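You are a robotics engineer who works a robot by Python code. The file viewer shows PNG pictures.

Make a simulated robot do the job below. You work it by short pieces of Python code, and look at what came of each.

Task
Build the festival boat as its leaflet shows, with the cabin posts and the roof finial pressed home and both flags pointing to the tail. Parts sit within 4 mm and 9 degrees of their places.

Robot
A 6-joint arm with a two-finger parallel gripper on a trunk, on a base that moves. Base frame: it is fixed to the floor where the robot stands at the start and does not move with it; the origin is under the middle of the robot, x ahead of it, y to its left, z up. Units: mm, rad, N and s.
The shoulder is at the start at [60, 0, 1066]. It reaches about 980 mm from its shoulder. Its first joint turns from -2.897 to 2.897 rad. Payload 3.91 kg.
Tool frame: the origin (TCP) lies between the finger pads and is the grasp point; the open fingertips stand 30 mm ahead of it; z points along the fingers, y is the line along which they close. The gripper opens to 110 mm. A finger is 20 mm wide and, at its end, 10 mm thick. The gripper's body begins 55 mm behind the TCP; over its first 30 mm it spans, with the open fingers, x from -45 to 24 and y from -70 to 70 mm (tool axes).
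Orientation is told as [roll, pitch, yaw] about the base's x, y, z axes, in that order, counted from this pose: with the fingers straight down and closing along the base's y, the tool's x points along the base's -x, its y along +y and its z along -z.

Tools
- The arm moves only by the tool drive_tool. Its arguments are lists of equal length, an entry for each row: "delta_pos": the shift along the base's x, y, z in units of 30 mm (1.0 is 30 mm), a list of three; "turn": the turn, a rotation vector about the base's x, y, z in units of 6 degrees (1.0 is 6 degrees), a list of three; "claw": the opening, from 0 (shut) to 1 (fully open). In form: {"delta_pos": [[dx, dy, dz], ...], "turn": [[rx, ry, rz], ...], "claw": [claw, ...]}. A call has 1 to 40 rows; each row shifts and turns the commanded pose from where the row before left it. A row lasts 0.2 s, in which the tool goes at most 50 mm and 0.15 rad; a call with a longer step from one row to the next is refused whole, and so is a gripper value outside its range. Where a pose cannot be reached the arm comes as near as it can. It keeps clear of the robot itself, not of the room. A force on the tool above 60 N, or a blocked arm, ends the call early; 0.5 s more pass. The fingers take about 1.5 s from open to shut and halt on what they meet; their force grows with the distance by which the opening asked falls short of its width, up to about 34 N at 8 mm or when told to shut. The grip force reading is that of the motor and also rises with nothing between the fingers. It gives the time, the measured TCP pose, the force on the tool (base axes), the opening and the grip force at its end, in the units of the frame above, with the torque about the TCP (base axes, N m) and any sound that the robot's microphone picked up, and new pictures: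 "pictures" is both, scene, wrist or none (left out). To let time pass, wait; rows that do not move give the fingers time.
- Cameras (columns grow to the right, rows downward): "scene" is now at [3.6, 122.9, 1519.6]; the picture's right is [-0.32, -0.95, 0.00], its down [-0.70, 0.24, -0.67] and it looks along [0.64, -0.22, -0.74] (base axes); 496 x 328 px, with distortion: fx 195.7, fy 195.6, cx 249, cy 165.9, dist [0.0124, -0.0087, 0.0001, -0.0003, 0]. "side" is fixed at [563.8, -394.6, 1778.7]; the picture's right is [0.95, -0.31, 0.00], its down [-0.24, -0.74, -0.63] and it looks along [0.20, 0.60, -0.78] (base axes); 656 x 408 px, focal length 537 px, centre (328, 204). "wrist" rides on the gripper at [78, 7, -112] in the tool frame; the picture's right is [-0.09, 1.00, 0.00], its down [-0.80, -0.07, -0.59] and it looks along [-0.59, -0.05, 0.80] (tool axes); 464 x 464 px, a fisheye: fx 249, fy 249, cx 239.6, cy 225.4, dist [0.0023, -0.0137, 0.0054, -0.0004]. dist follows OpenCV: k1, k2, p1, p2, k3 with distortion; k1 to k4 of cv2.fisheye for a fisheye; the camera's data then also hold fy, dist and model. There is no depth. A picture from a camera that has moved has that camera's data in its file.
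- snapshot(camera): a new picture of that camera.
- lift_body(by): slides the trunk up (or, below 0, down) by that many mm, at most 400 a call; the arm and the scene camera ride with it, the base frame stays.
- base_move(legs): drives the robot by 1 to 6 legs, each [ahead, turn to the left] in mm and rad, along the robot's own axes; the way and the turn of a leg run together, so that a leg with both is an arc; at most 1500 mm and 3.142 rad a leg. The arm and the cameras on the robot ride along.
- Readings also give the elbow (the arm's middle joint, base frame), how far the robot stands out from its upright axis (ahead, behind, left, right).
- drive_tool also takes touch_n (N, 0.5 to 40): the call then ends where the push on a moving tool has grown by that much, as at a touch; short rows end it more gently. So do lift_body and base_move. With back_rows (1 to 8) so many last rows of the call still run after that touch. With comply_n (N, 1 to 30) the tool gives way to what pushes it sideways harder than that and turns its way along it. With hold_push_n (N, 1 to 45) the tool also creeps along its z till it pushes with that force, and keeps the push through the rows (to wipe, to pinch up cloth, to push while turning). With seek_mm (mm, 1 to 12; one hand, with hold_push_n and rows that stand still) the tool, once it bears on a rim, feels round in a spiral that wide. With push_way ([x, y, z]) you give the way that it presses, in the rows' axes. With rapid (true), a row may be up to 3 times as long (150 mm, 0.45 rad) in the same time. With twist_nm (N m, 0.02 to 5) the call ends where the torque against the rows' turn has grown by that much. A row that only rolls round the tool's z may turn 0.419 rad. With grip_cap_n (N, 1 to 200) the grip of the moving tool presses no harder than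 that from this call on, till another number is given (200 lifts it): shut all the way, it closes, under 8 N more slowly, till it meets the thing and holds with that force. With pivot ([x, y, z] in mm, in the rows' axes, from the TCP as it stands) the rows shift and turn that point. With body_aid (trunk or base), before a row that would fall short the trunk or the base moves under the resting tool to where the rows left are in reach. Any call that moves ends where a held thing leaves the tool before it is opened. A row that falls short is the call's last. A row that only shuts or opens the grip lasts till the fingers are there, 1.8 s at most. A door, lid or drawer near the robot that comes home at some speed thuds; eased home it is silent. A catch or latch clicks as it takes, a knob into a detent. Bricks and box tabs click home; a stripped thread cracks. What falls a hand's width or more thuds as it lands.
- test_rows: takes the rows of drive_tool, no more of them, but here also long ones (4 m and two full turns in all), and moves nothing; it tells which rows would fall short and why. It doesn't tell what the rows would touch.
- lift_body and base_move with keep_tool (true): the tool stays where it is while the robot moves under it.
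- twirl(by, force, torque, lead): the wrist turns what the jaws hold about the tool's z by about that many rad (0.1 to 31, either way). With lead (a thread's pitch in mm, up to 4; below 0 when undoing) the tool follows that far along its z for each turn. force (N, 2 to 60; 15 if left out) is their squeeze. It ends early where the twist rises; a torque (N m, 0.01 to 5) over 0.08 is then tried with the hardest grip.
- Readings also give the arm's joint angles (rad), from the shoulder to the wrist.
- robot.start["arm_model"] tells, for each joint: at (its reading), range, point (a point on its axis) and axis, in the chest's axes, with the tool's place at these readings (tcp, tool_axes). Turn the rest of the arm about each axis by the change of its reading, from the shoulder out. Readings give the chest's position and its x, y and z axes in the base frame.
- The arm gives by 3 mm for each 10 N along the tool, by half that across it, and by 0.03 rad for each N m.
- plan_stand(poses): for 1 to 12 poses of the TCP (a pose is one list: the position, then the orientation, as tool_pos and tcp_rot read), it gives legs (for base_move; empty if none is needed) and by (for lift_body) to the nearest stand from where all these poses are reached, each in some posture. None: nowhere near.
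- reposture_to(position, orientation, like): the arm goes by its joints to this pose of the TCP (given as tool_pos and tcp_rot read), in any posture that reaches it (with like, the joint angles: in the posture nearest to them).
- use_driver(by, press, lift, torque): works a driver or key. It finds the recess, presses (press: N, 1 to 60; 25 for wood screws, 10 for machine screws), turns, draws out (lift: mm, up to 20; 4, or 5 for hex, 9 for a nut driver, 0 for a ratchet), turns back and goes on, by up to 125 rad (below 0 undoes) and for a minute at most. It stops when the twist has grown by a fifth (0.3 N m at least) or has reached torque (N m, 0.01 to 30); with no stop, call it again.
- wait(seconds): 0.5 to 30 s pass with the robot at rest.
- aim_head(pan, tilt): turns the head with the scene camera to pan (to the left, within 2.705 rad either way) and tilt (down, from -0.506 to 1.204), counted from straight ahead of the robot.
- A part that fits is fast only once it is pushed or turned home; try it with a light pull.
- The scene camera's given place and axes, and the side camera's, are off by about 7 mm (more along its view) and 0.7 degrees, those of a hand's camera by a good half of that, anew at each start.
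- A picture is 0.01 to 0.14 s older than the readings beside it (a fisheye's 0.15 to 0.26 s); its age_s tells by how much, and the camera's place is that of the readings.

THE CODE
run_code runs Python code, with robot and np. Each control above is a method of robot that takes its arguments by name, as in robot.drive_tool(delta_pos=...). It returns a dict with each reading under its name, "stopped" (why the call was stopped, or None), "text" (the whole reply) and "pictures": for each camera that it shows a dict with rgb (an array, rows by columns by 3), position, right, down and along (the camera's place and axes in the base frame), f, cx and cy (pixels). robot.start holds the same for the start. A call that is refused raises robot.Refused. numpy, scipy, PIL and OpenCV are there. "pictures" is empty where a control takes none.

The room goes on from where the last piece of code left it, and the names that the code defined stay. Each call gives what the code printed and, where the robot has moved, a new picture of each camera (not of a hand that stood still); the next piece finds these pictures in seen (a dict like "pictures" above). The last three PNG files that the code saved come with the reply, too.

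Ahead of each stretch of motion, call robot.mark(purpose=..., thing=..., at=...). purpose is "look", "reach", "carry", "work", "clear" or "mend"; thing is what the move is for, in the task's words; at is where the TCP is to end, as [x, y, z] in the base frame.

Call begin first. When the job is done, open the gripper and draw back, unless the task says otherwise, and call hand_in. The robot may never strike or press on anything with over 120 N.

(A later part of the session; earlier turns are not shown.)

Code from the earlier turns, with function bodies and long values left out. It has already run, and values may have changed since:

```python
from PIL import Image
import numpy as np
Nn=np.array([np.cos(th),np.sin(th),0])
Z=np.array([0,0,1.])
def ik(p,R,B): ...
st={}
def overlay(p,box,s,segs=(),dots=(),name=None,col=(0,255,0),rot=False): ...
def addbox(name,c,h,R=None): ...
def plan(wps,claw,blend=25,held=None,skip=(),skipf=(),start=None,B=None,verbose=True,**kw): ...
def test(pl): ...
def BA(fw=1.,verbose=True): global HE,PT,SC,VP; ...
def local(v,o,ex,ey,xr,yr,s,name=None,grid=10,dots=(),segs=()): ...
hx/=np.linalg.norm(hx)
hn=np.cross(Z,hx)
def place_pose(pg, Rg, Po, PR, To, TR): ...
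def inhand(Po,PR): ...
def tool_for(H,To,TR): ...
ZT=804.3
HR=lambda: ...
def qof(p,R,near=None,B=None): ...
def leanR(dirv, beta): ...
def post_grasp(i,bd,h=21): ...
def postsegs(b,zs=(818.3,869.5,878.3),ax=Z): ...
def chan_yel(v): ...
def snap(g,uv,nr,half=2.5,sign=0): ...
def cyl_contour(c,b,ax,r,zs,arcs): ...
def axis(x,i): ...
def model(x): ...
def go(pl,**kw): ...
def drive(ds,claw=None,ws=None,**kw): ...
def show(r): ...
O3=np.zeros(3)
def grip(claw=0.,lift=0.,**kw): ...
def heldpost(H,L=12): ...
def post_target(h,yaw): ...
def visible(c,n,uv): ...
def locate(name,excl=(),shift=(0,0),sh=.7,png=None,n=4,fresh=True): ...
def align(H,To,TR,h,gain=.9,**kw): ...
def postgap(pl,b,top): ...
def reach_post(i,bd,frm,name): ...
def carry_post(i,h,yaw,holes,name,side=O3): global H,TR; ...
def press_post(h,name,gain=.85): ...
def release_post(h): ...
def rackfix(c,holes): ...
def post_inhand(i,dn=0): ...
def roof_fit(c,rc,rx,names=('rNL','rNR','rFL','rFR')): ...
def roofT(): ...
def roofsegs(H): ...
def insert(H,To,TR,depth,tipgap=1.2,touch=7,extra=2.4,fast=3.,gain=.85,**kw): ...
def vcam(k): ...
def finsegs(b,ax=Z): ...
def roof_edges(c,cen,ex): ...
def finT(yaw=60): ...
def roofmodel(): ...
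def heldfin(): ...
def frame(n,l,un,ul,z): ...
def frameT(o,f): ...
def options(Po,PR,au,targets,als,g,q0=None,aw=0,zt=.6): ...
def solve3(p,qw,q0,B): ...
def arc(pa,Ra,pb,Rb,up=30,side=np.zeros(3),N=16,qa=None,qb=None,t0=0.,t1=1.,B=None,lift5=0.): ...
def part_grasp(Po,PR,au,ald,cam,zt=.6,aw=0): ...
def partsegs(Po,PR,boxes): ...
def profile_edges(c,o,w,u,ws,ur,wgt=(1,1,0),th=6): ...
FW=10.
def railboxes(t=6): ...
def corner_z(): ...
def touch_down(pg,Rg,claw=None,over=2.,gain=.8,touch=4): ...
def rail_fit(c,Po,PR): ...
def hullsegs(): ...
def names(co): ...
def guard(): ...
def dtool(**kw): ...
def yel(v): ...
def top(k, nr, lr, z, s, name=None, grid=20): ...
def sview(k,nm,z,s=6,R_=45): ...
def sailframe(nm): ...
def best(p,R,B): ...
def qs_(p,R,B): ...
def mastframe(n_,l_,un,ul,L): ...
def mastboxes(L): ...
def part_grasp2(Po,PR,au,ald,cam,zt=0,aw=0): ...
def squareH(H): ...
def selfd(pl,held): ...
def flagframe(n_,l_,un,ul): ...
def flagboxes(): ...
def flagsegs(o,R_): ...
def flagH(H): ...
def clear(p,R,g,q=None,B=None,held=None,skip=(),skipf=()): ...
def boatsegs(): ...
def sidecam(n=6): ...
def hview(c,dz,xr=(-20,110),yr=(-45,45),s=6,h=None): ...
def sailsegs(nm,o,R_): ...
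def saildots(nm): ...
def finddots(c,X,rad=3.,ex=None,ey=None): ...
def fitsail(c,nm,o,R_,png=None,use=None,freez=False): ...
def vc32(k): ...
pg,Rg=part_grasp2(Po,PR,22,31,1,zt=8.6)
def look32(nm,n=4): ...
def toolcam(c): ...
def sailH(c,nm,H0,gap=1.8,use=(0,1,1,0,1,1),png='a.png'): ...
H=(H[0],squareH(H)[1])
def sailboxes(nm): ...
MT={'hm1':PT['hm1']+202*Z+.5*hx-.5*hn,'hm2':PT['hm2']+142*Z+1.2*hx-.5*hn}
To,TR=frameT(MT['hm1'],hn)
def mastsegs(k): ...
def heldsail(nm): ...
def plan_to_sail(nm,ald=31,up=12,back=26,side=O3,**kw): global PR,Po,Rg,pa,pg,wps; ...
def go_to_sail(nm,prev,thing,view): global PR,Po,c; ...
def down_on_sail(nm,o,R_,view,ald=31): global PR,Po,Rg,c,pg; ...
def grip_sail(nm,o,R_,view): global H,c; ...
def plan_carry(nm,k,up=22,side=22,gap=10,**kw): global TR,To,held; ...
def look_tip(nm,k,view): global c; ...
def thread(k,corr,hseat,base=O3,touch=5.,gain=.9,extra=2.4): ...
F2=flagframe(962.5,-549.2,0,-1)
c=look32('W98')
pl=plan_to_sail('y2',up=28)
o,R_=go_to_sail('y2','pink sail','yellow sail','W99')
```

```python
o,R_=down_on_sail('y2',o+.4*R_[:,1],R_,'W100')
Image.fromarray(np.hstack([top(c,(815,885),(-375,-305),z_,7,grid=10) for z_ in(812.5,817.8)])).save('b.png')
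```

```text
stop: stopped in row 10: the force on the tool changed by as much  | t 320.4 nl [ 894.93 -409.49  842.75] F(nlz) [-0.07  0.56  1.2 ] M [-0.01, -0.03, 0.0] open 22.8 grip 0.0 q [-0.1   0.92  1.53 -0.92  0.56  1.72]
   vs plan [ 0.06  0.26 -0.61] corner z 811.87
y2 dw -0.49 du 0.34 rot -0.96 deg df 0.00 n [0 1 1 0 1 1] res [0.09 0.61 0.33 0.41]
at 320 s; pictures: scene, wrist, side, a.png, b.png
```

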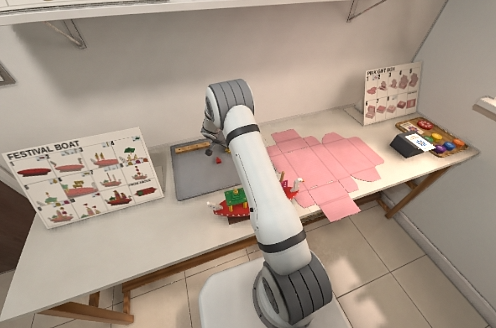

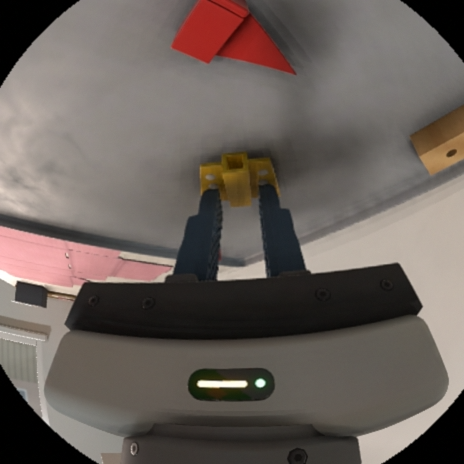

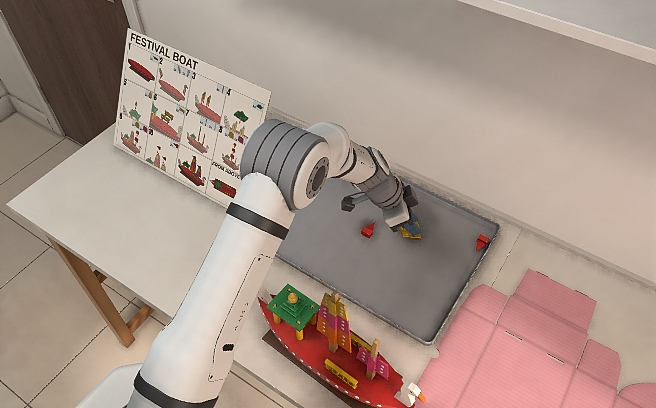

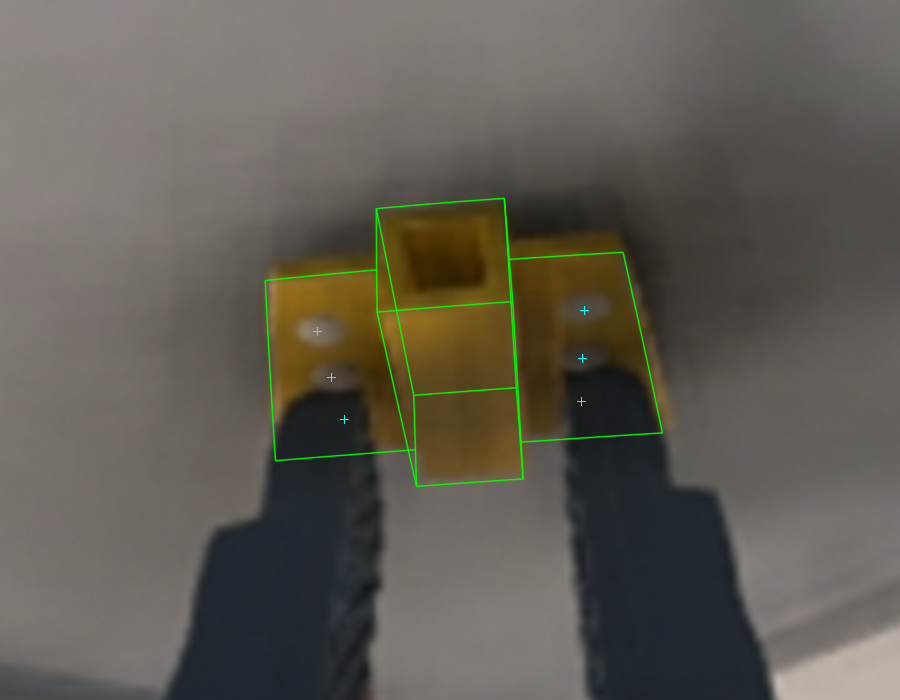

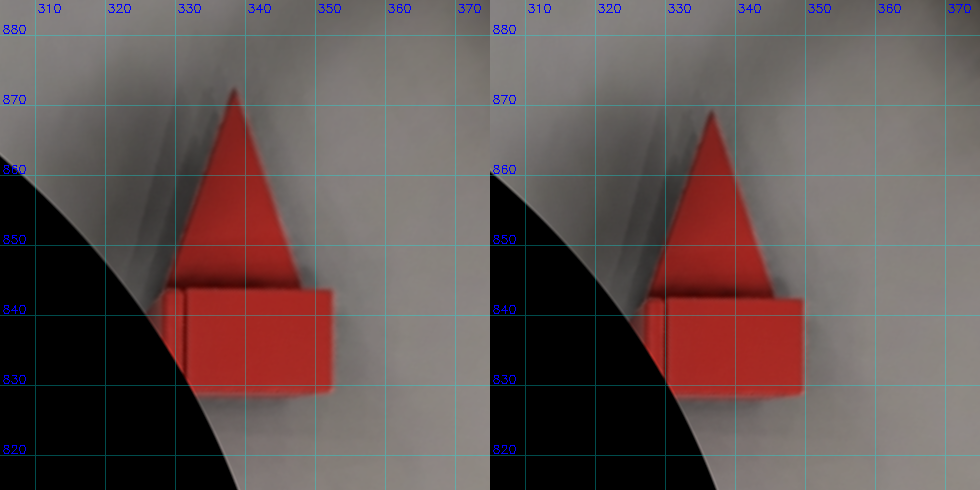

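```python
F1=flagframe(835.5,-349.7,.008,1)
grip_sail('y2',o,R_,'W101')
pl=plan_carry('y2','hm2',up=30,side=10); print(pl['qs'][::3])
assert pl['clear'][0][0]>4 and pl['margin']>.03
robot.mark(purpose='carry',thing='yellow sail',at=tool_for(H,PT['hm2']+85*Z,TR)[0].tolist())
r=go(pl); look_tip('y2','hm2','W102')
```

```text
stop:  | t 321.1 nl [ 894.9  -409.56  842.87] F(nlz) [-0.58  0.07  1.1 ] M [0.0, -0.02, 0.0] open 12.7 grip 33.7 q [-0.1   0.92  1.53 -0.92  0.56  1.72]
y2 dw -0.18 du -1.53 rot -0.44 deg df 0.00 n [0 1 1 0 1 1] res [0.82 0.65 1.45 0.52]
y2 dw 0.19 du 2.10 rot -0.22 deg df 2.47 n [0 1 1 0 1 1] res [0.19 0.15 0.58 0.43]
apex u 18.33
rows 20 joint margin 0.18 min|q5| 0.56 q end [ 0.27  0.62  1.74 -0.2   1.8  -0.16] clear [(7.6, ('held', 'table'), 1), (10.0, ('held', 'mast2'), 20), (13.5, ('fing', 'mast2'), 20), (16.8, ('fing', 'table'), 1)]
[(7.6, ('held', 'table'), 1), (10.0, ('held', 'mast2'), 20), (13.5, ('fing', 'mast2'), 20), (16.8, ('fing', 'table'), 1), (26.6, ('held', 's_p1'), 20), (32.2, ('held', 's_y1'), 19), (45.1, ('held', 'flag1'), 1), (59.3, ('fing', 'flag1'), 1)] 197.0
[[-0.1   0.92  1.53 -0.92  0.56  1.72]
 [-0.1   0.82  1.56 -0.81  0.69  1.51]
 [-0.08  0.71  1.6  -0.65  0.98  1.09]
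 [-0.02  0.64  1.61 -0.51  1.25  0.69]
 [ 0.06  0.62  1.62 -0.39  1.48  0.35]
 [ 0.16  0.63  1.64 -0.28  1.68  0.06]
 [ 0.25  0.65  1.67 -0.2   1.82 -0.15]]
stop:  | t 325.5 nl [ 575.49 -523.43 1028.11] F(nlz) [0.19 0.24 0.5 ] M [0.05, 0.01, 0.0] open 12.7 grip 33.9 q [ 0.27  0.62  1.74 -0.2   1.8  -0.17]
   off target nlz [-1.41 -1.15  1.29] deg 0.10
tip - target (along, across, up): 1.29 -1.40 11.04  tilt deg about (along, across, up): -0.06 0.04 -0.07
y2 dw -1.07 du -0.62 rot -0.55 deg df 0.00 n [0 1 1 0 1 1] res [ 7.84  9.29 15.86  2.37]
at 325 s; pictures: scene, wrist, side, a.png, b.png
```

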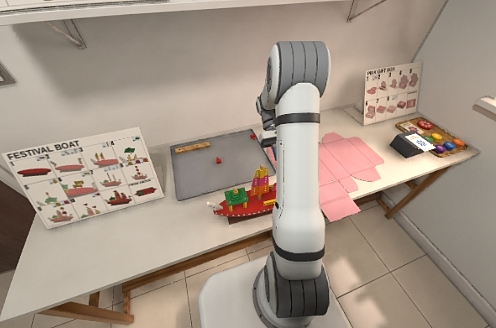

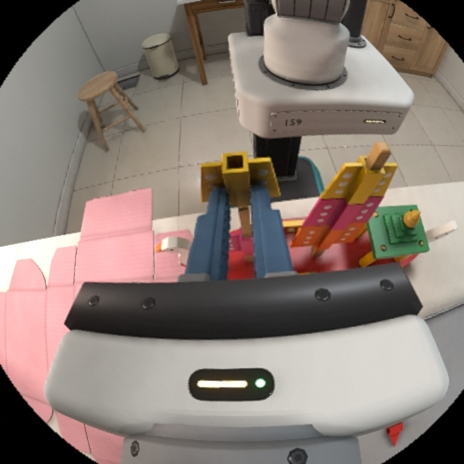

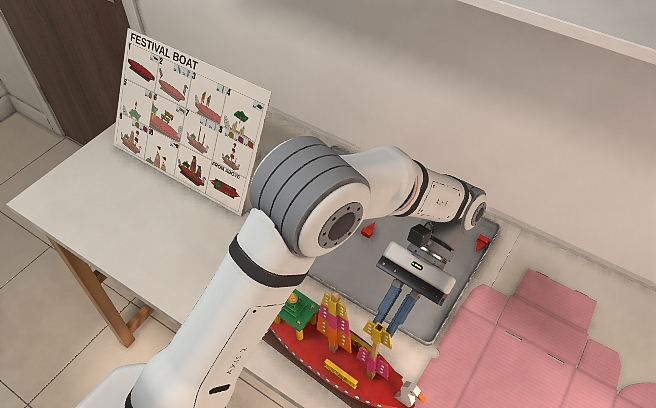

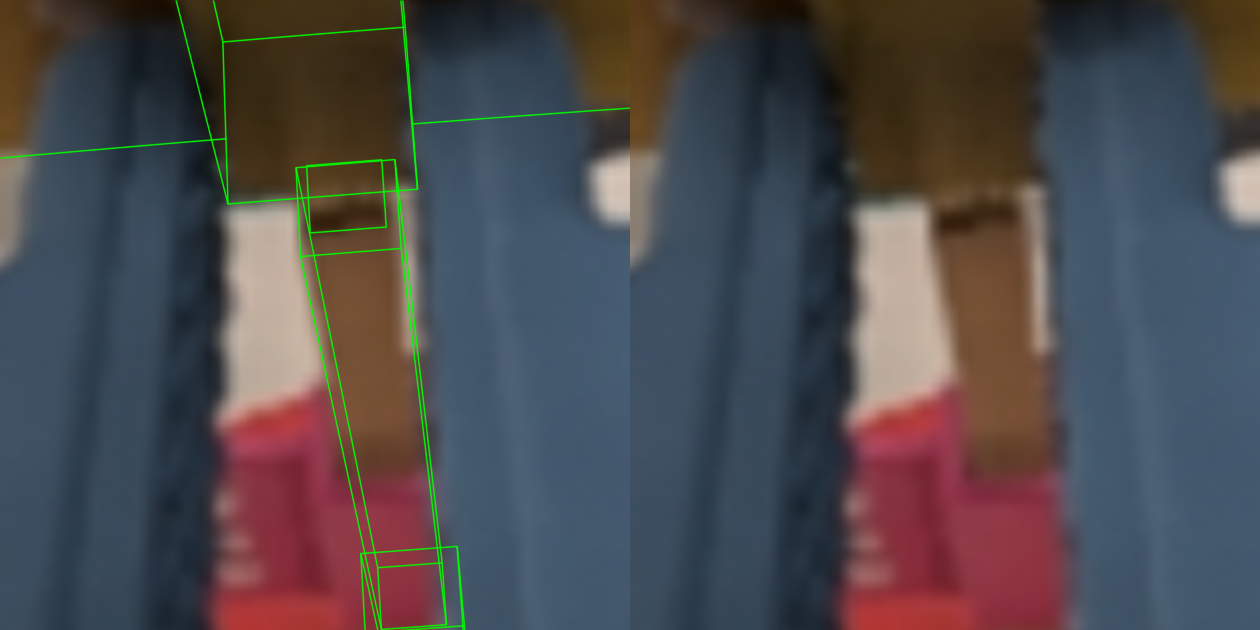

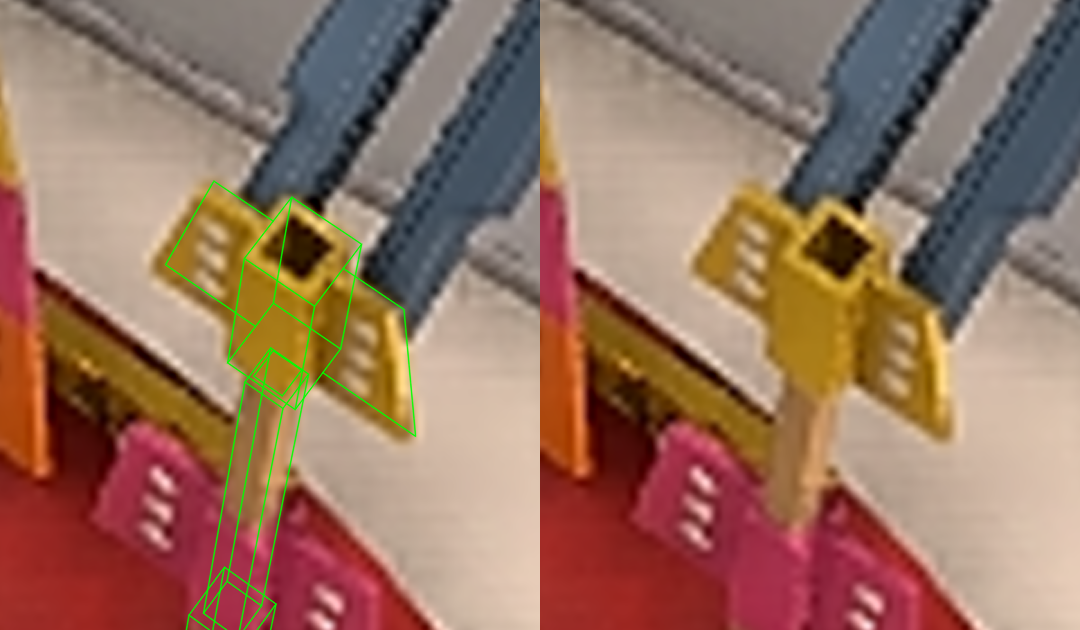

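```python
r=thread('hm2',-.4*hx+.3*hn,85,gain=1.)
c=look32('W103'); overlay(c,(140,80,340,290),4,heldsail('y2')+mastsegs('hm1')+mastsegs('hm2'),name='a.png')
```

```text
tip - target (along, across, up): 1.29 -1.40 11.04  tilt deg about (along, across, up): -0.06 0.04 -0.07
stop: stopped in row 19: the force on the tool changed by as much  | t 330.8 nl [ 577.55 -522.9   959.66] F(nlz) [-0.38  0.17  2.  ] M [-0.09, 0.04, 0.0] open 12.7 grip 33.8 q [ 0.27  0.74  1.75 -0.2   1.67 -0.14]
tip - target (along, across, up): 0.57 0.62 -57.08  tilt deg about (along, across, up): -0.14 0.01 -0.02
rows 19 above seat -0.08
at 331 s; pictures: scene, wrist, side, a.png
```

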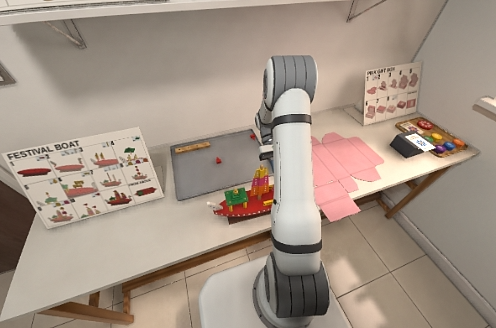

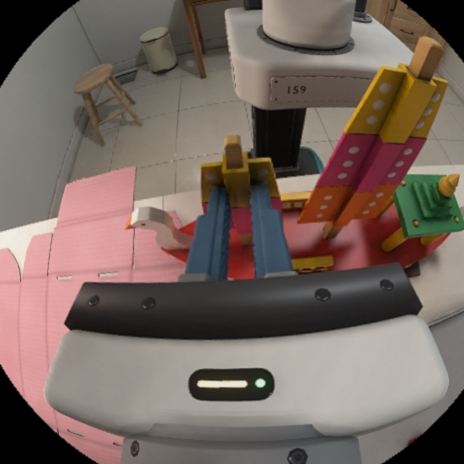

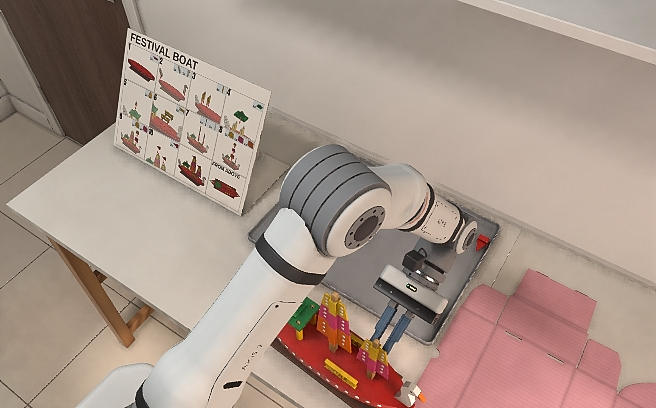

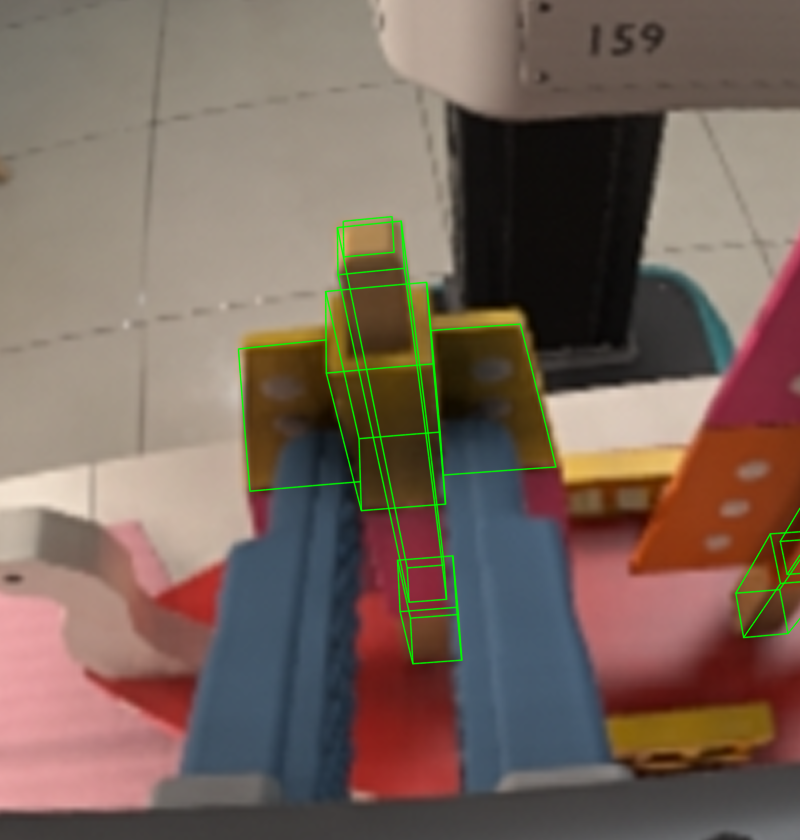

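```python
addbox('s_y2',PT['hm2']+105*Z,(26,2,20),np.c_[hx,hn,Z])
FT_=6.8
def flagsegs(o,R_):
    s=partsegs(o,R_,[((-FT_,0,-FT_),(FT_,22.5,FT_))]); a,b,t=[o+R_@np.array(x) for x in((FT_,1.2,1.5),(FT_,21.3,1.5),(36.8,11.3,1.5))]
    return s+[(a,t),(b,t)]
F1=(F1[0]*[1,1,0]+(ZT+FT_-.1)*Z,F1[1]); F2=(F2[0]*[1,1,0]+(ZT+FT_-.1)*Z,F2[1])
Po,PR=F1; pg,Rg=part_grasp2(Po,PR,13,31,1,zt=8.9)
ps,Rs_=st['p'].copy(),st['R'].copy(); pa=ps-26*Rs_[:,2]+6*Nn
wps=arc(pa,Rs_,pg+16*Z,Rg,up=18,t0=.12,side=14*Nn)
pl=plan(wps,.2,start=(ps,Rs_,st['q'],.2)); print(pl['clear'][:8]); test(pl)
for adv in(0,40,55,70):
    for dz in(0,40):
        B=(st['B'][0]+adv*np.cos(st['B'][2]),st['B'][1]+adv*np.sin(st['B'][2]),st['B'][2],st['B'][3]+dz)
        for ald in(27,31):
            p2_,R2_=part_grasp2(*F2,13,ald,1,zt=8.9); s=ik(p2_,R2_,B)
            if not s: print(adv,dz,ald,'none'); continue
            cl=[x for x in clear(p2_,R2_,22,s[0],B) if x[2] not in('flag2','table')]
            pq,Rq=place_pose(p2_,R2_,*F2,*frameT(MT['hm1']+12*Z,hn))
            print(adv,dz,ald,s[0],cl[:2],[x for x in cl if x[1]=='upper'][:1],ik(pq,Rq,B)[0][4].round(2))
```

```text
rows 22 joint margin 0.26 min|q5| 1.03 q end [-0.26  0.94  1.42 -0.62  1.03  2.22] clear [(7.4, ('fing', 'mast2'), 1), (8.3, ('fing', 's_y2'), 1), (11.4, ('fing', 'flag1'), 22), (18.0, ('fing', 's_p2'), 1)]
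[(7.4, ('fing', 'mast2'), 1), (8.3, ('fing', 's_y2'), 1), (11.4, ('fing', 'flag1'), 22), (18.0, ('fing', 's_p2'), 1), (25.7, ('fing', 'table'), 22), (28.0, ('fing', 's_or'), 1), (39.7, ('fing', 's_p1'), 2), (75.5, ('fing', 'mast1'), 4)]
every row is in reach
0 0 27 none
0 0 31 none
0 40 27 none
0 40 31 none
40 0 27 [ 0.36  1.32  0.63  0.44  1.4  -2.08] [(6.5, 'fing', 'rimR'), (15.0, 'upper', 'mast1')] [(15.0, 'upper', 'mast1')] 1.9
40 0 31 [ 0.38  1.37  0.55  0.5   1.47 -2.09] [(6.1, 'fing', 'rimR'), (8.9, 'upper', 'mast1')] [(8.9, 'upper', 'mast1')] 1.85
40 40 27 [ 0.36  1.39  0.59  0.44  1.37 -2.09] [(6.5, 'fing', 'rimR'), (20.5, 'body', 'wall')] [(31.4, 'upper', 'mast1')] 1.81
40 40 31 [ 0.38  1.44  0.5   0.5   1.45 -2.1 ] [(6.1, 'fing', 'rimR'), (20.5, 'body', 'wall')] [(21.8, 'upper', 'mast1')] 1.76
55 0 27 [ 0.37  1.25  0.78  0.45  1.33 -2.12] [(6.5, 'fing', 'rimR'), (20.5, 'body', 'wall')] [(26.1, 'upper', 'mast1')] 1.88
55 0 31 [ 0.39  1.29  0.72  0.5   1.39 -2.13] [(6.1, 'fing', 'rimR'), (20.5, 'body', 'wall')] [(20.5, 'upper', 'mast1')] 1.83
55 40 27 [ 0.37  1.32  0.75  0.45  1.3  -2.13] [(6.5, 'fing', 'rimR'), (20.5, 'body', 'wall')] [(45.5, 'upper', 'mast1')] 1.79
55 40 31 [ 0.39  1.36  0.68  0.5   1.37 -2.15] [(6.1, 'fing', 'rimR'), (20.5, 'body', 'wall')] [(38.1, 'upper', 'mast1')] 1.74
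70 0 27 [ 0.38  1.2   0.89  0.45  1.28 -2.15] [(6.5, 'fing', 'rimR'), (20.5, 'body', 'wall')] [(33.6, 'upper', 'mast1')] 1.86
70 0 31 [ 0.4   1.23  0.84  0.51  1.34 -2.17] [(6.1, 'fing', 'rimR'), (20.5, 'body', 'wall')] [(28.4, 'upper', 'mast1')] 1.81
70 40 27 [ 0.38  1.26  0.87  0.46  1.24 -2.17] [(6.5, 'fing', 'rimR'), (20.5, 'body', 'wall')] [(54.4, 'upper', 'mast1')] 1.76
70 40 31 [ 0.4   1.3   0.81  0.51  1.31 -2.19] [(6.1, 'fing', 'rimR'), (20.5, 'body', 'wall')] [(48.4, 'upper', 'mast1')] 1.72
at 331 s; pictures: scene, wrist, side
```

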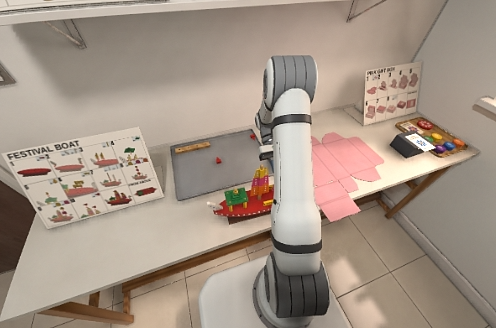

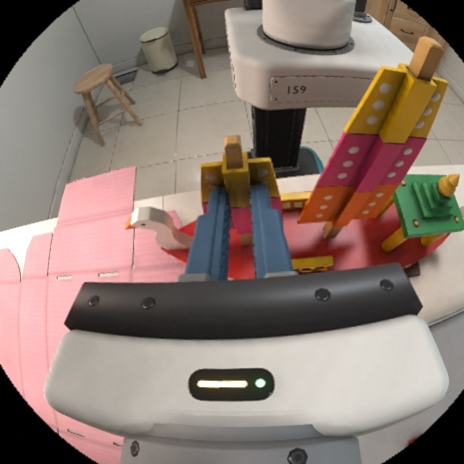

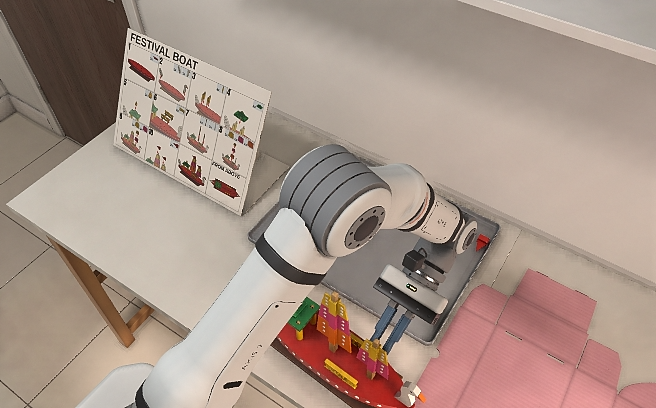

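```python
robot.mark(purpose='clear',thing='yellow sail',at=pa.tolist())
drive([O3],[0.2])
robot.mark(purpose='reach',thing='flag 1',at=pg.tolist())
pl=plan(wps,.2); assert pl['clear'][0][0]>3 and pl['margin']>.1
r=go(pl); c=look32('W104')
def flagpics(c,o,R_,box=(195,115,335,215)):
    a=overlay(c,box,7,flagsegs(o,R_)); Image.fromarray(np.vstack([a,overlay(c,box,7)])).save('a.png')
    Image.fromarray(np.hstack([local(c,o+z_*R_[:,2],R_[:,0],R_[:,1],(-20,45),(-12,36),9,grid=5) for z_ in(1.5,FT_)])).save('b.png')
flagpics(c,Po,PR)
```

```text
stop:  | t 331.4 nl [ 577.13 -523.41  959.35] F(nlz) [ 0.22 -0.69 -0.8 ] M [0.01, -0.05, 0.04] open 21.6 grip 0.1 q [ 0.27  0.74  1.75 -0.19  1.67 -0.14]
    mean force: [0.38, -0.19, 0.63]
rows 22 joint margin 0.26 min|q5| 1.03 q end [-0.26  0.94  1.42 -0.62  1.03  2.22] clear [(6.9, ('fing', 'mast2'), 1), (8.0, ('fing', 's_y2'), 1), (11.4, ('fing', 'flag1'), 22), (17.5, ('fing', 's_p2'), 1)]
stop:  | t 336.2 nl [ 835.76 -329.6   858.87] F(nlz) [ 0.07 -0.56  0.3 ] M [-0.07, 0.02, 0.04] open 21.6 grip 0.1 q [-0.27  0.94  1.42 -0.62  1.03  2.22]
   off target nlz [ 0.1   0.22 -1.2 ] deg 0.02
at 336 s; pictures: scene, wrist, side, a.png, b.png
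```

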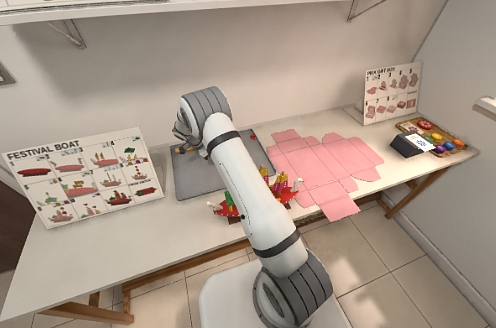

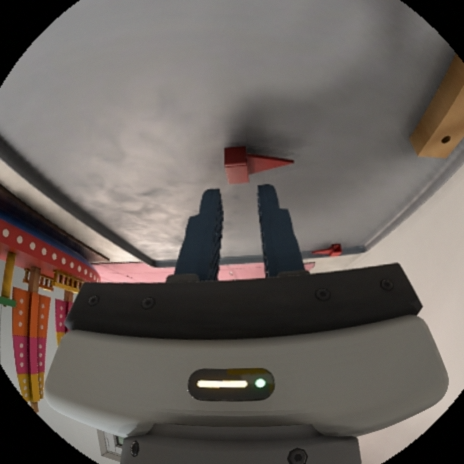

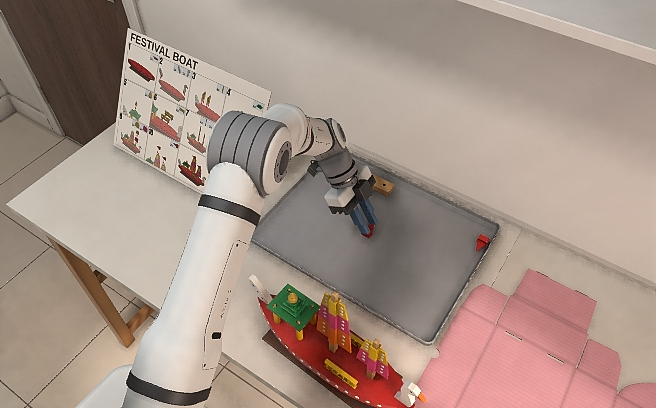

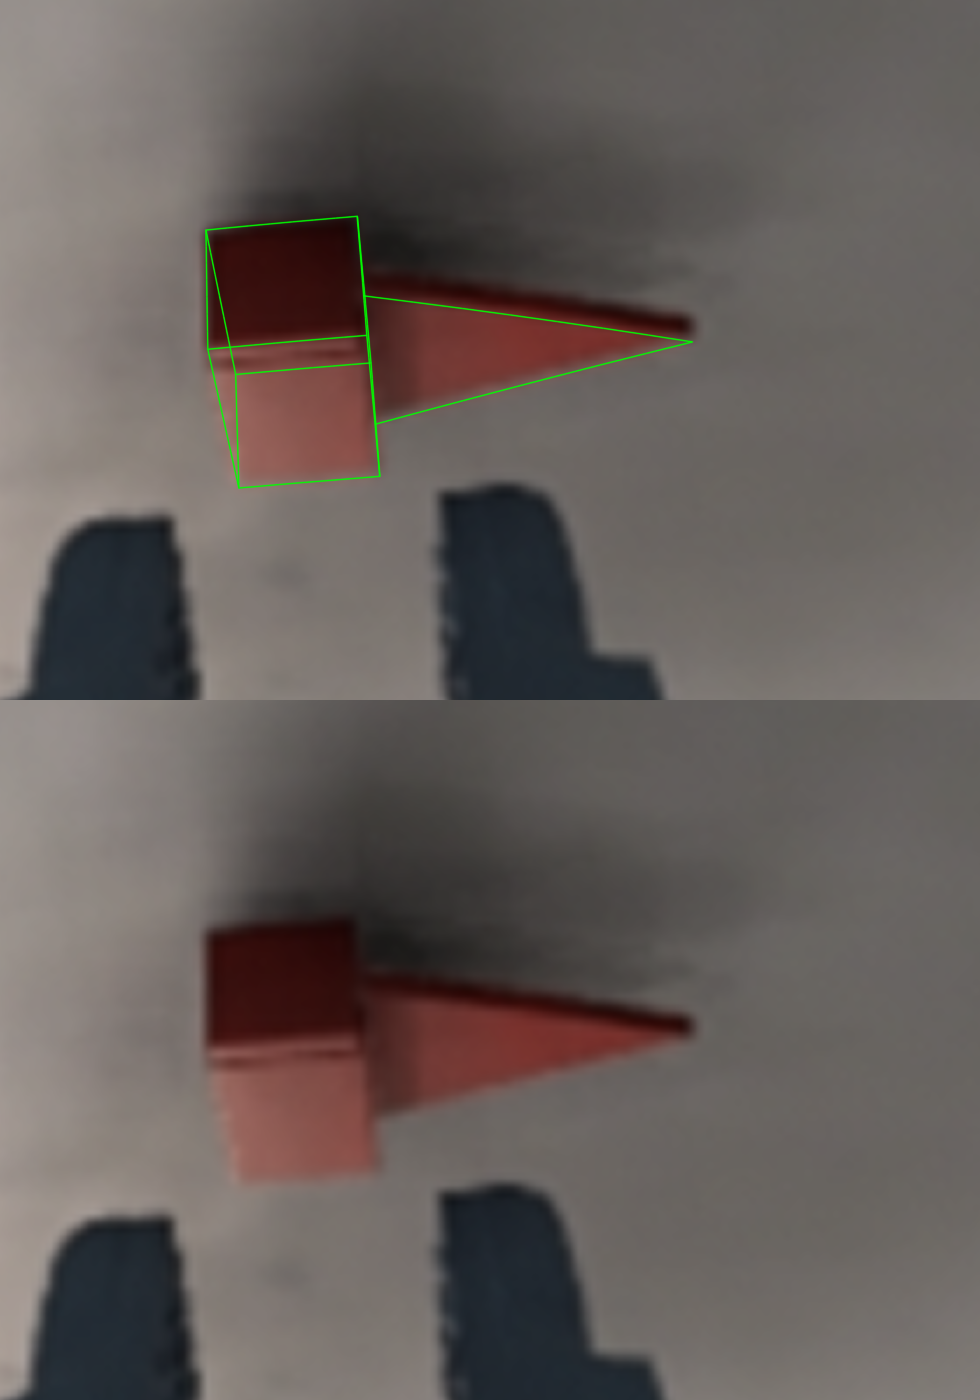

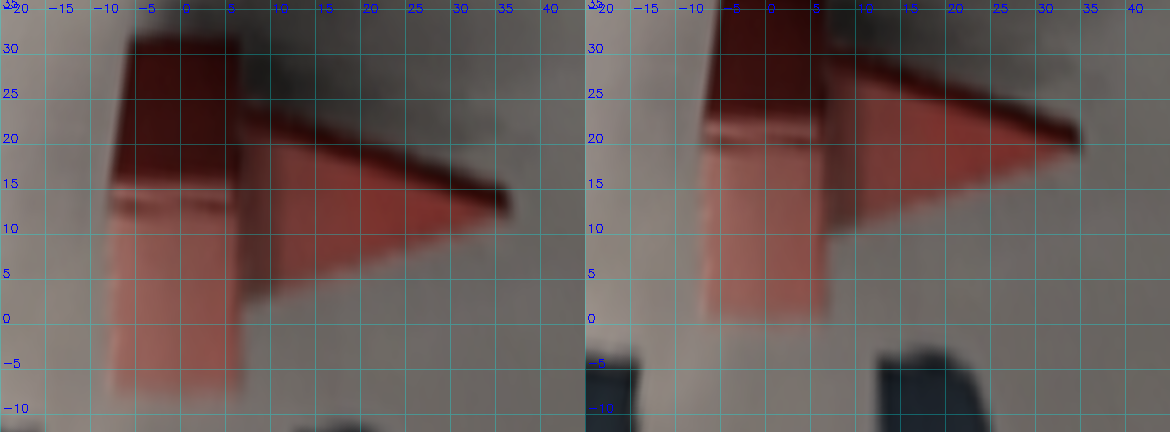

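```python
Po=Po+.4*PR[:,1]; pg,Rg=part_grasp2(Po,PR,13,31,1,zt=8.9)
r=touch_down(pg,Rg,over=-.3,touch=3,gain=.5)
c=look32('W105'); flagpics(c,Po,PR,(195,135,335,235))
```

```text
stop:  | t 337.8 nl [ 834.52 -328.17  846.2 ] F(nlz) [0.47 0.27 0.3 ] M [0.02, 0.01, -0.01] open 21.6 grip 0.0 q [-0.27  0.96  1.42 -0.63  1.01  2.23]
   vs plan [-1.14  1.25  2.14] corner z 815.32
at 338 s; pictures: scene, wrist, side, a.png, b.png
```

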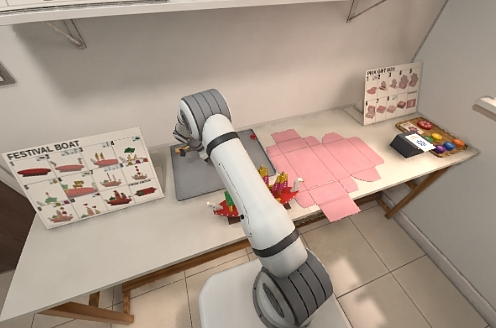

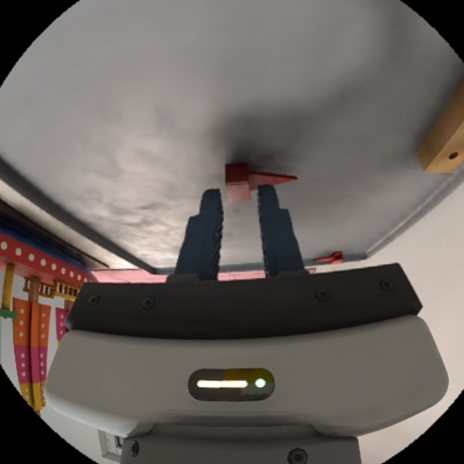

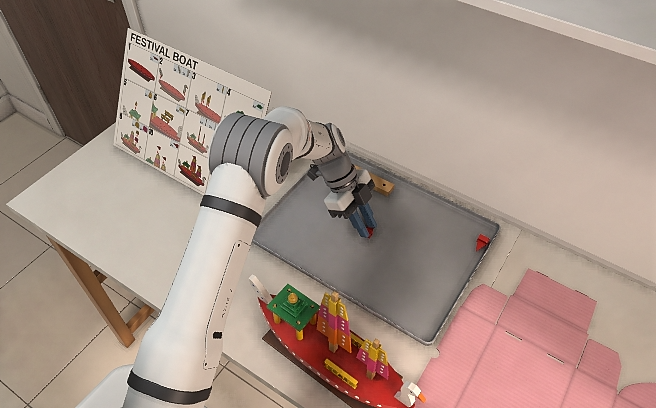

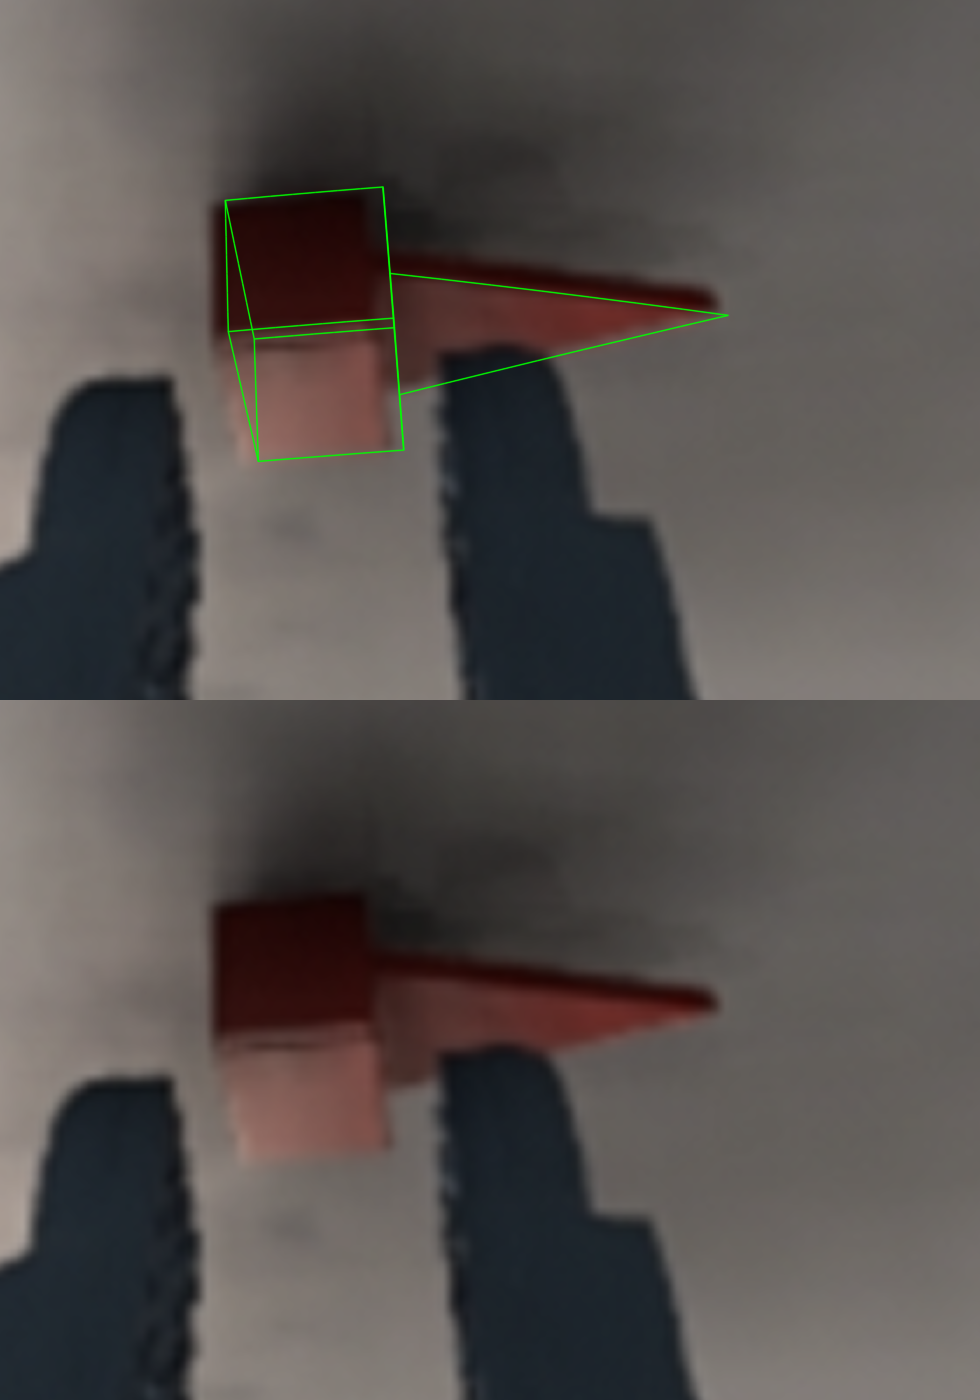

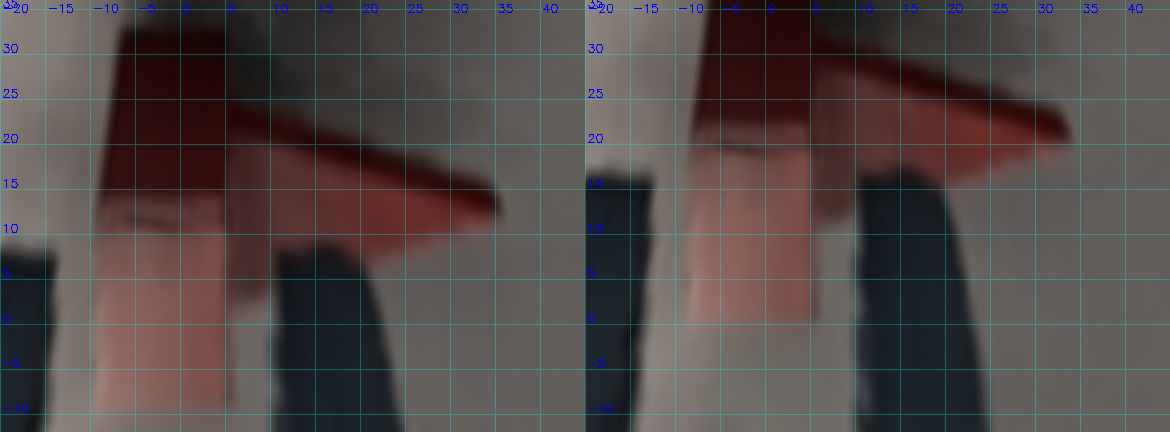

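```python
r=drive([-.75*Z]*3,touch_n=3,pictures='wrist'); print(corner_z())
c=look32('W106'); flagpics(c,Po-1.2*PR[:,0],PR,(195,135,335,235)); print(corner_z())
```

```text
stop:  | t 338.7 nl [ 835.66 -329.12  843.44] F(nlz) [ 0.59  0.43 -0.1 ] M [-0.01, 0.02, 0.0] open 21.6 grip 0.0 q [-0.27  0.96  1.42 -0.63  1.01  2.24]
812.5603390138486
812.5603390138486
at 339 s; pictures: scene, wrist, side, a.png, b.png
```

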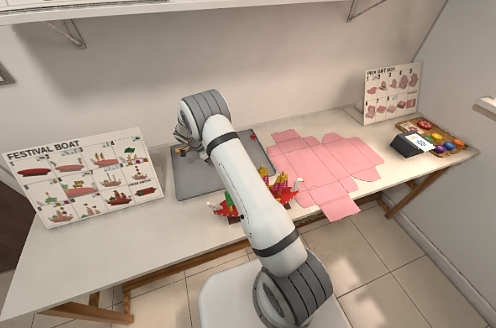

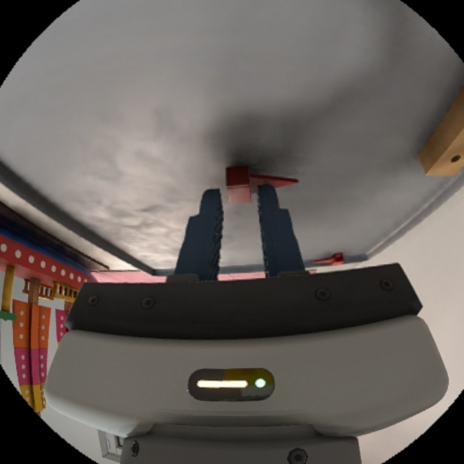

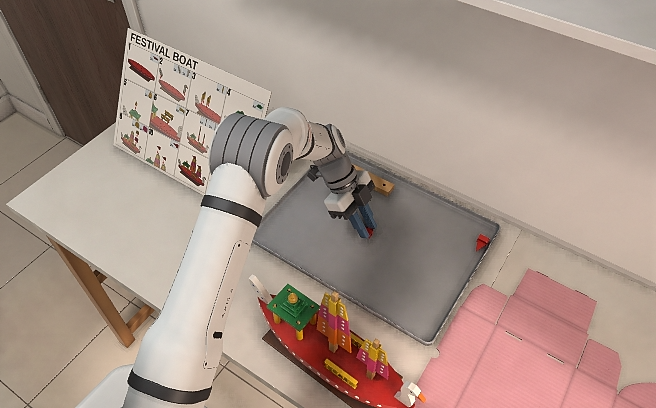

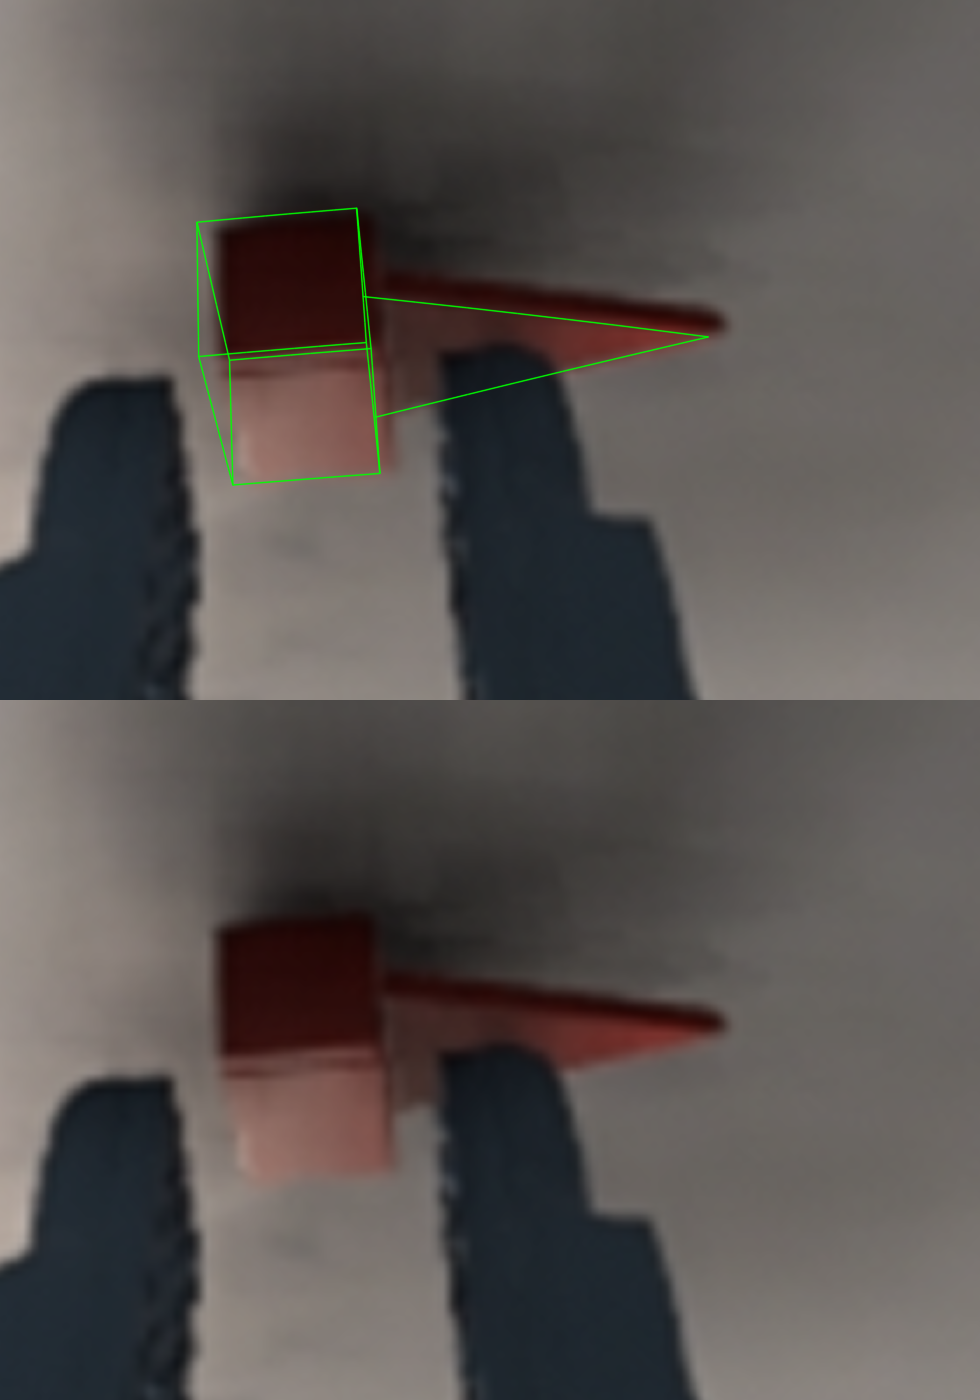

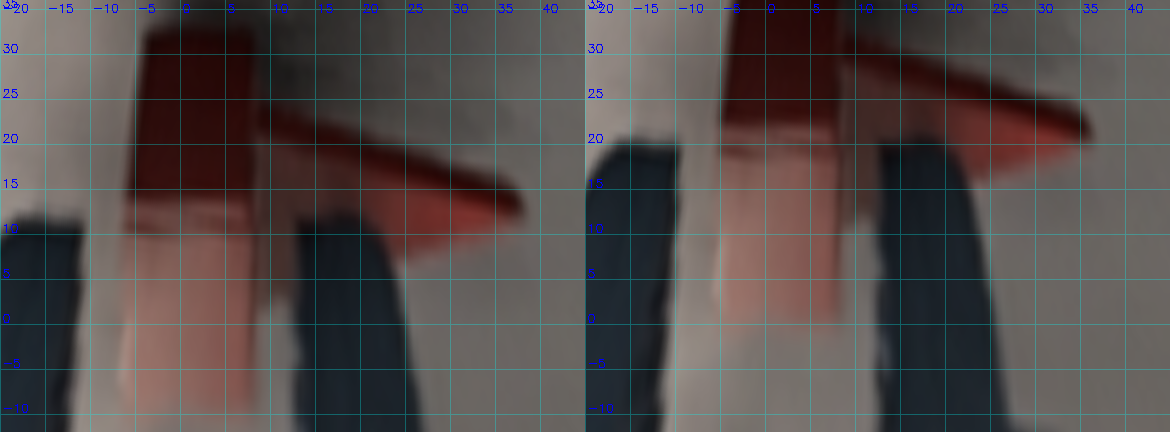

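```python
Hpre=inhand(Po-.4*PR[:,1],PR)
r=drive([O3],[0.],pictures='wrist'); c=look32('W107')
H=squareH(Hpre); apex=np.array([FW,0,30.]); print('apex in flag frame',(apex-H[0])@H[1])
flagpics(toolcam(c),*H,(195,135,335,235))
```

```text
stop:  | t 339.5 nl [ 835.53 -329.23  842.81] F(nlz) [-0.35 -0.61  0.  ] M [0.0, 0.01, 0.02] open 12.6 grip 34.2 q [-0.27  0.97  1.42 -0.63  1.01  2.24]
    mean force: [-0.05, -0.17, 0.12]
apex in flag frame [ 0.   13.71  1.57]
at 340 s; pictures: scene, wrist, side, a.png, b.png
```

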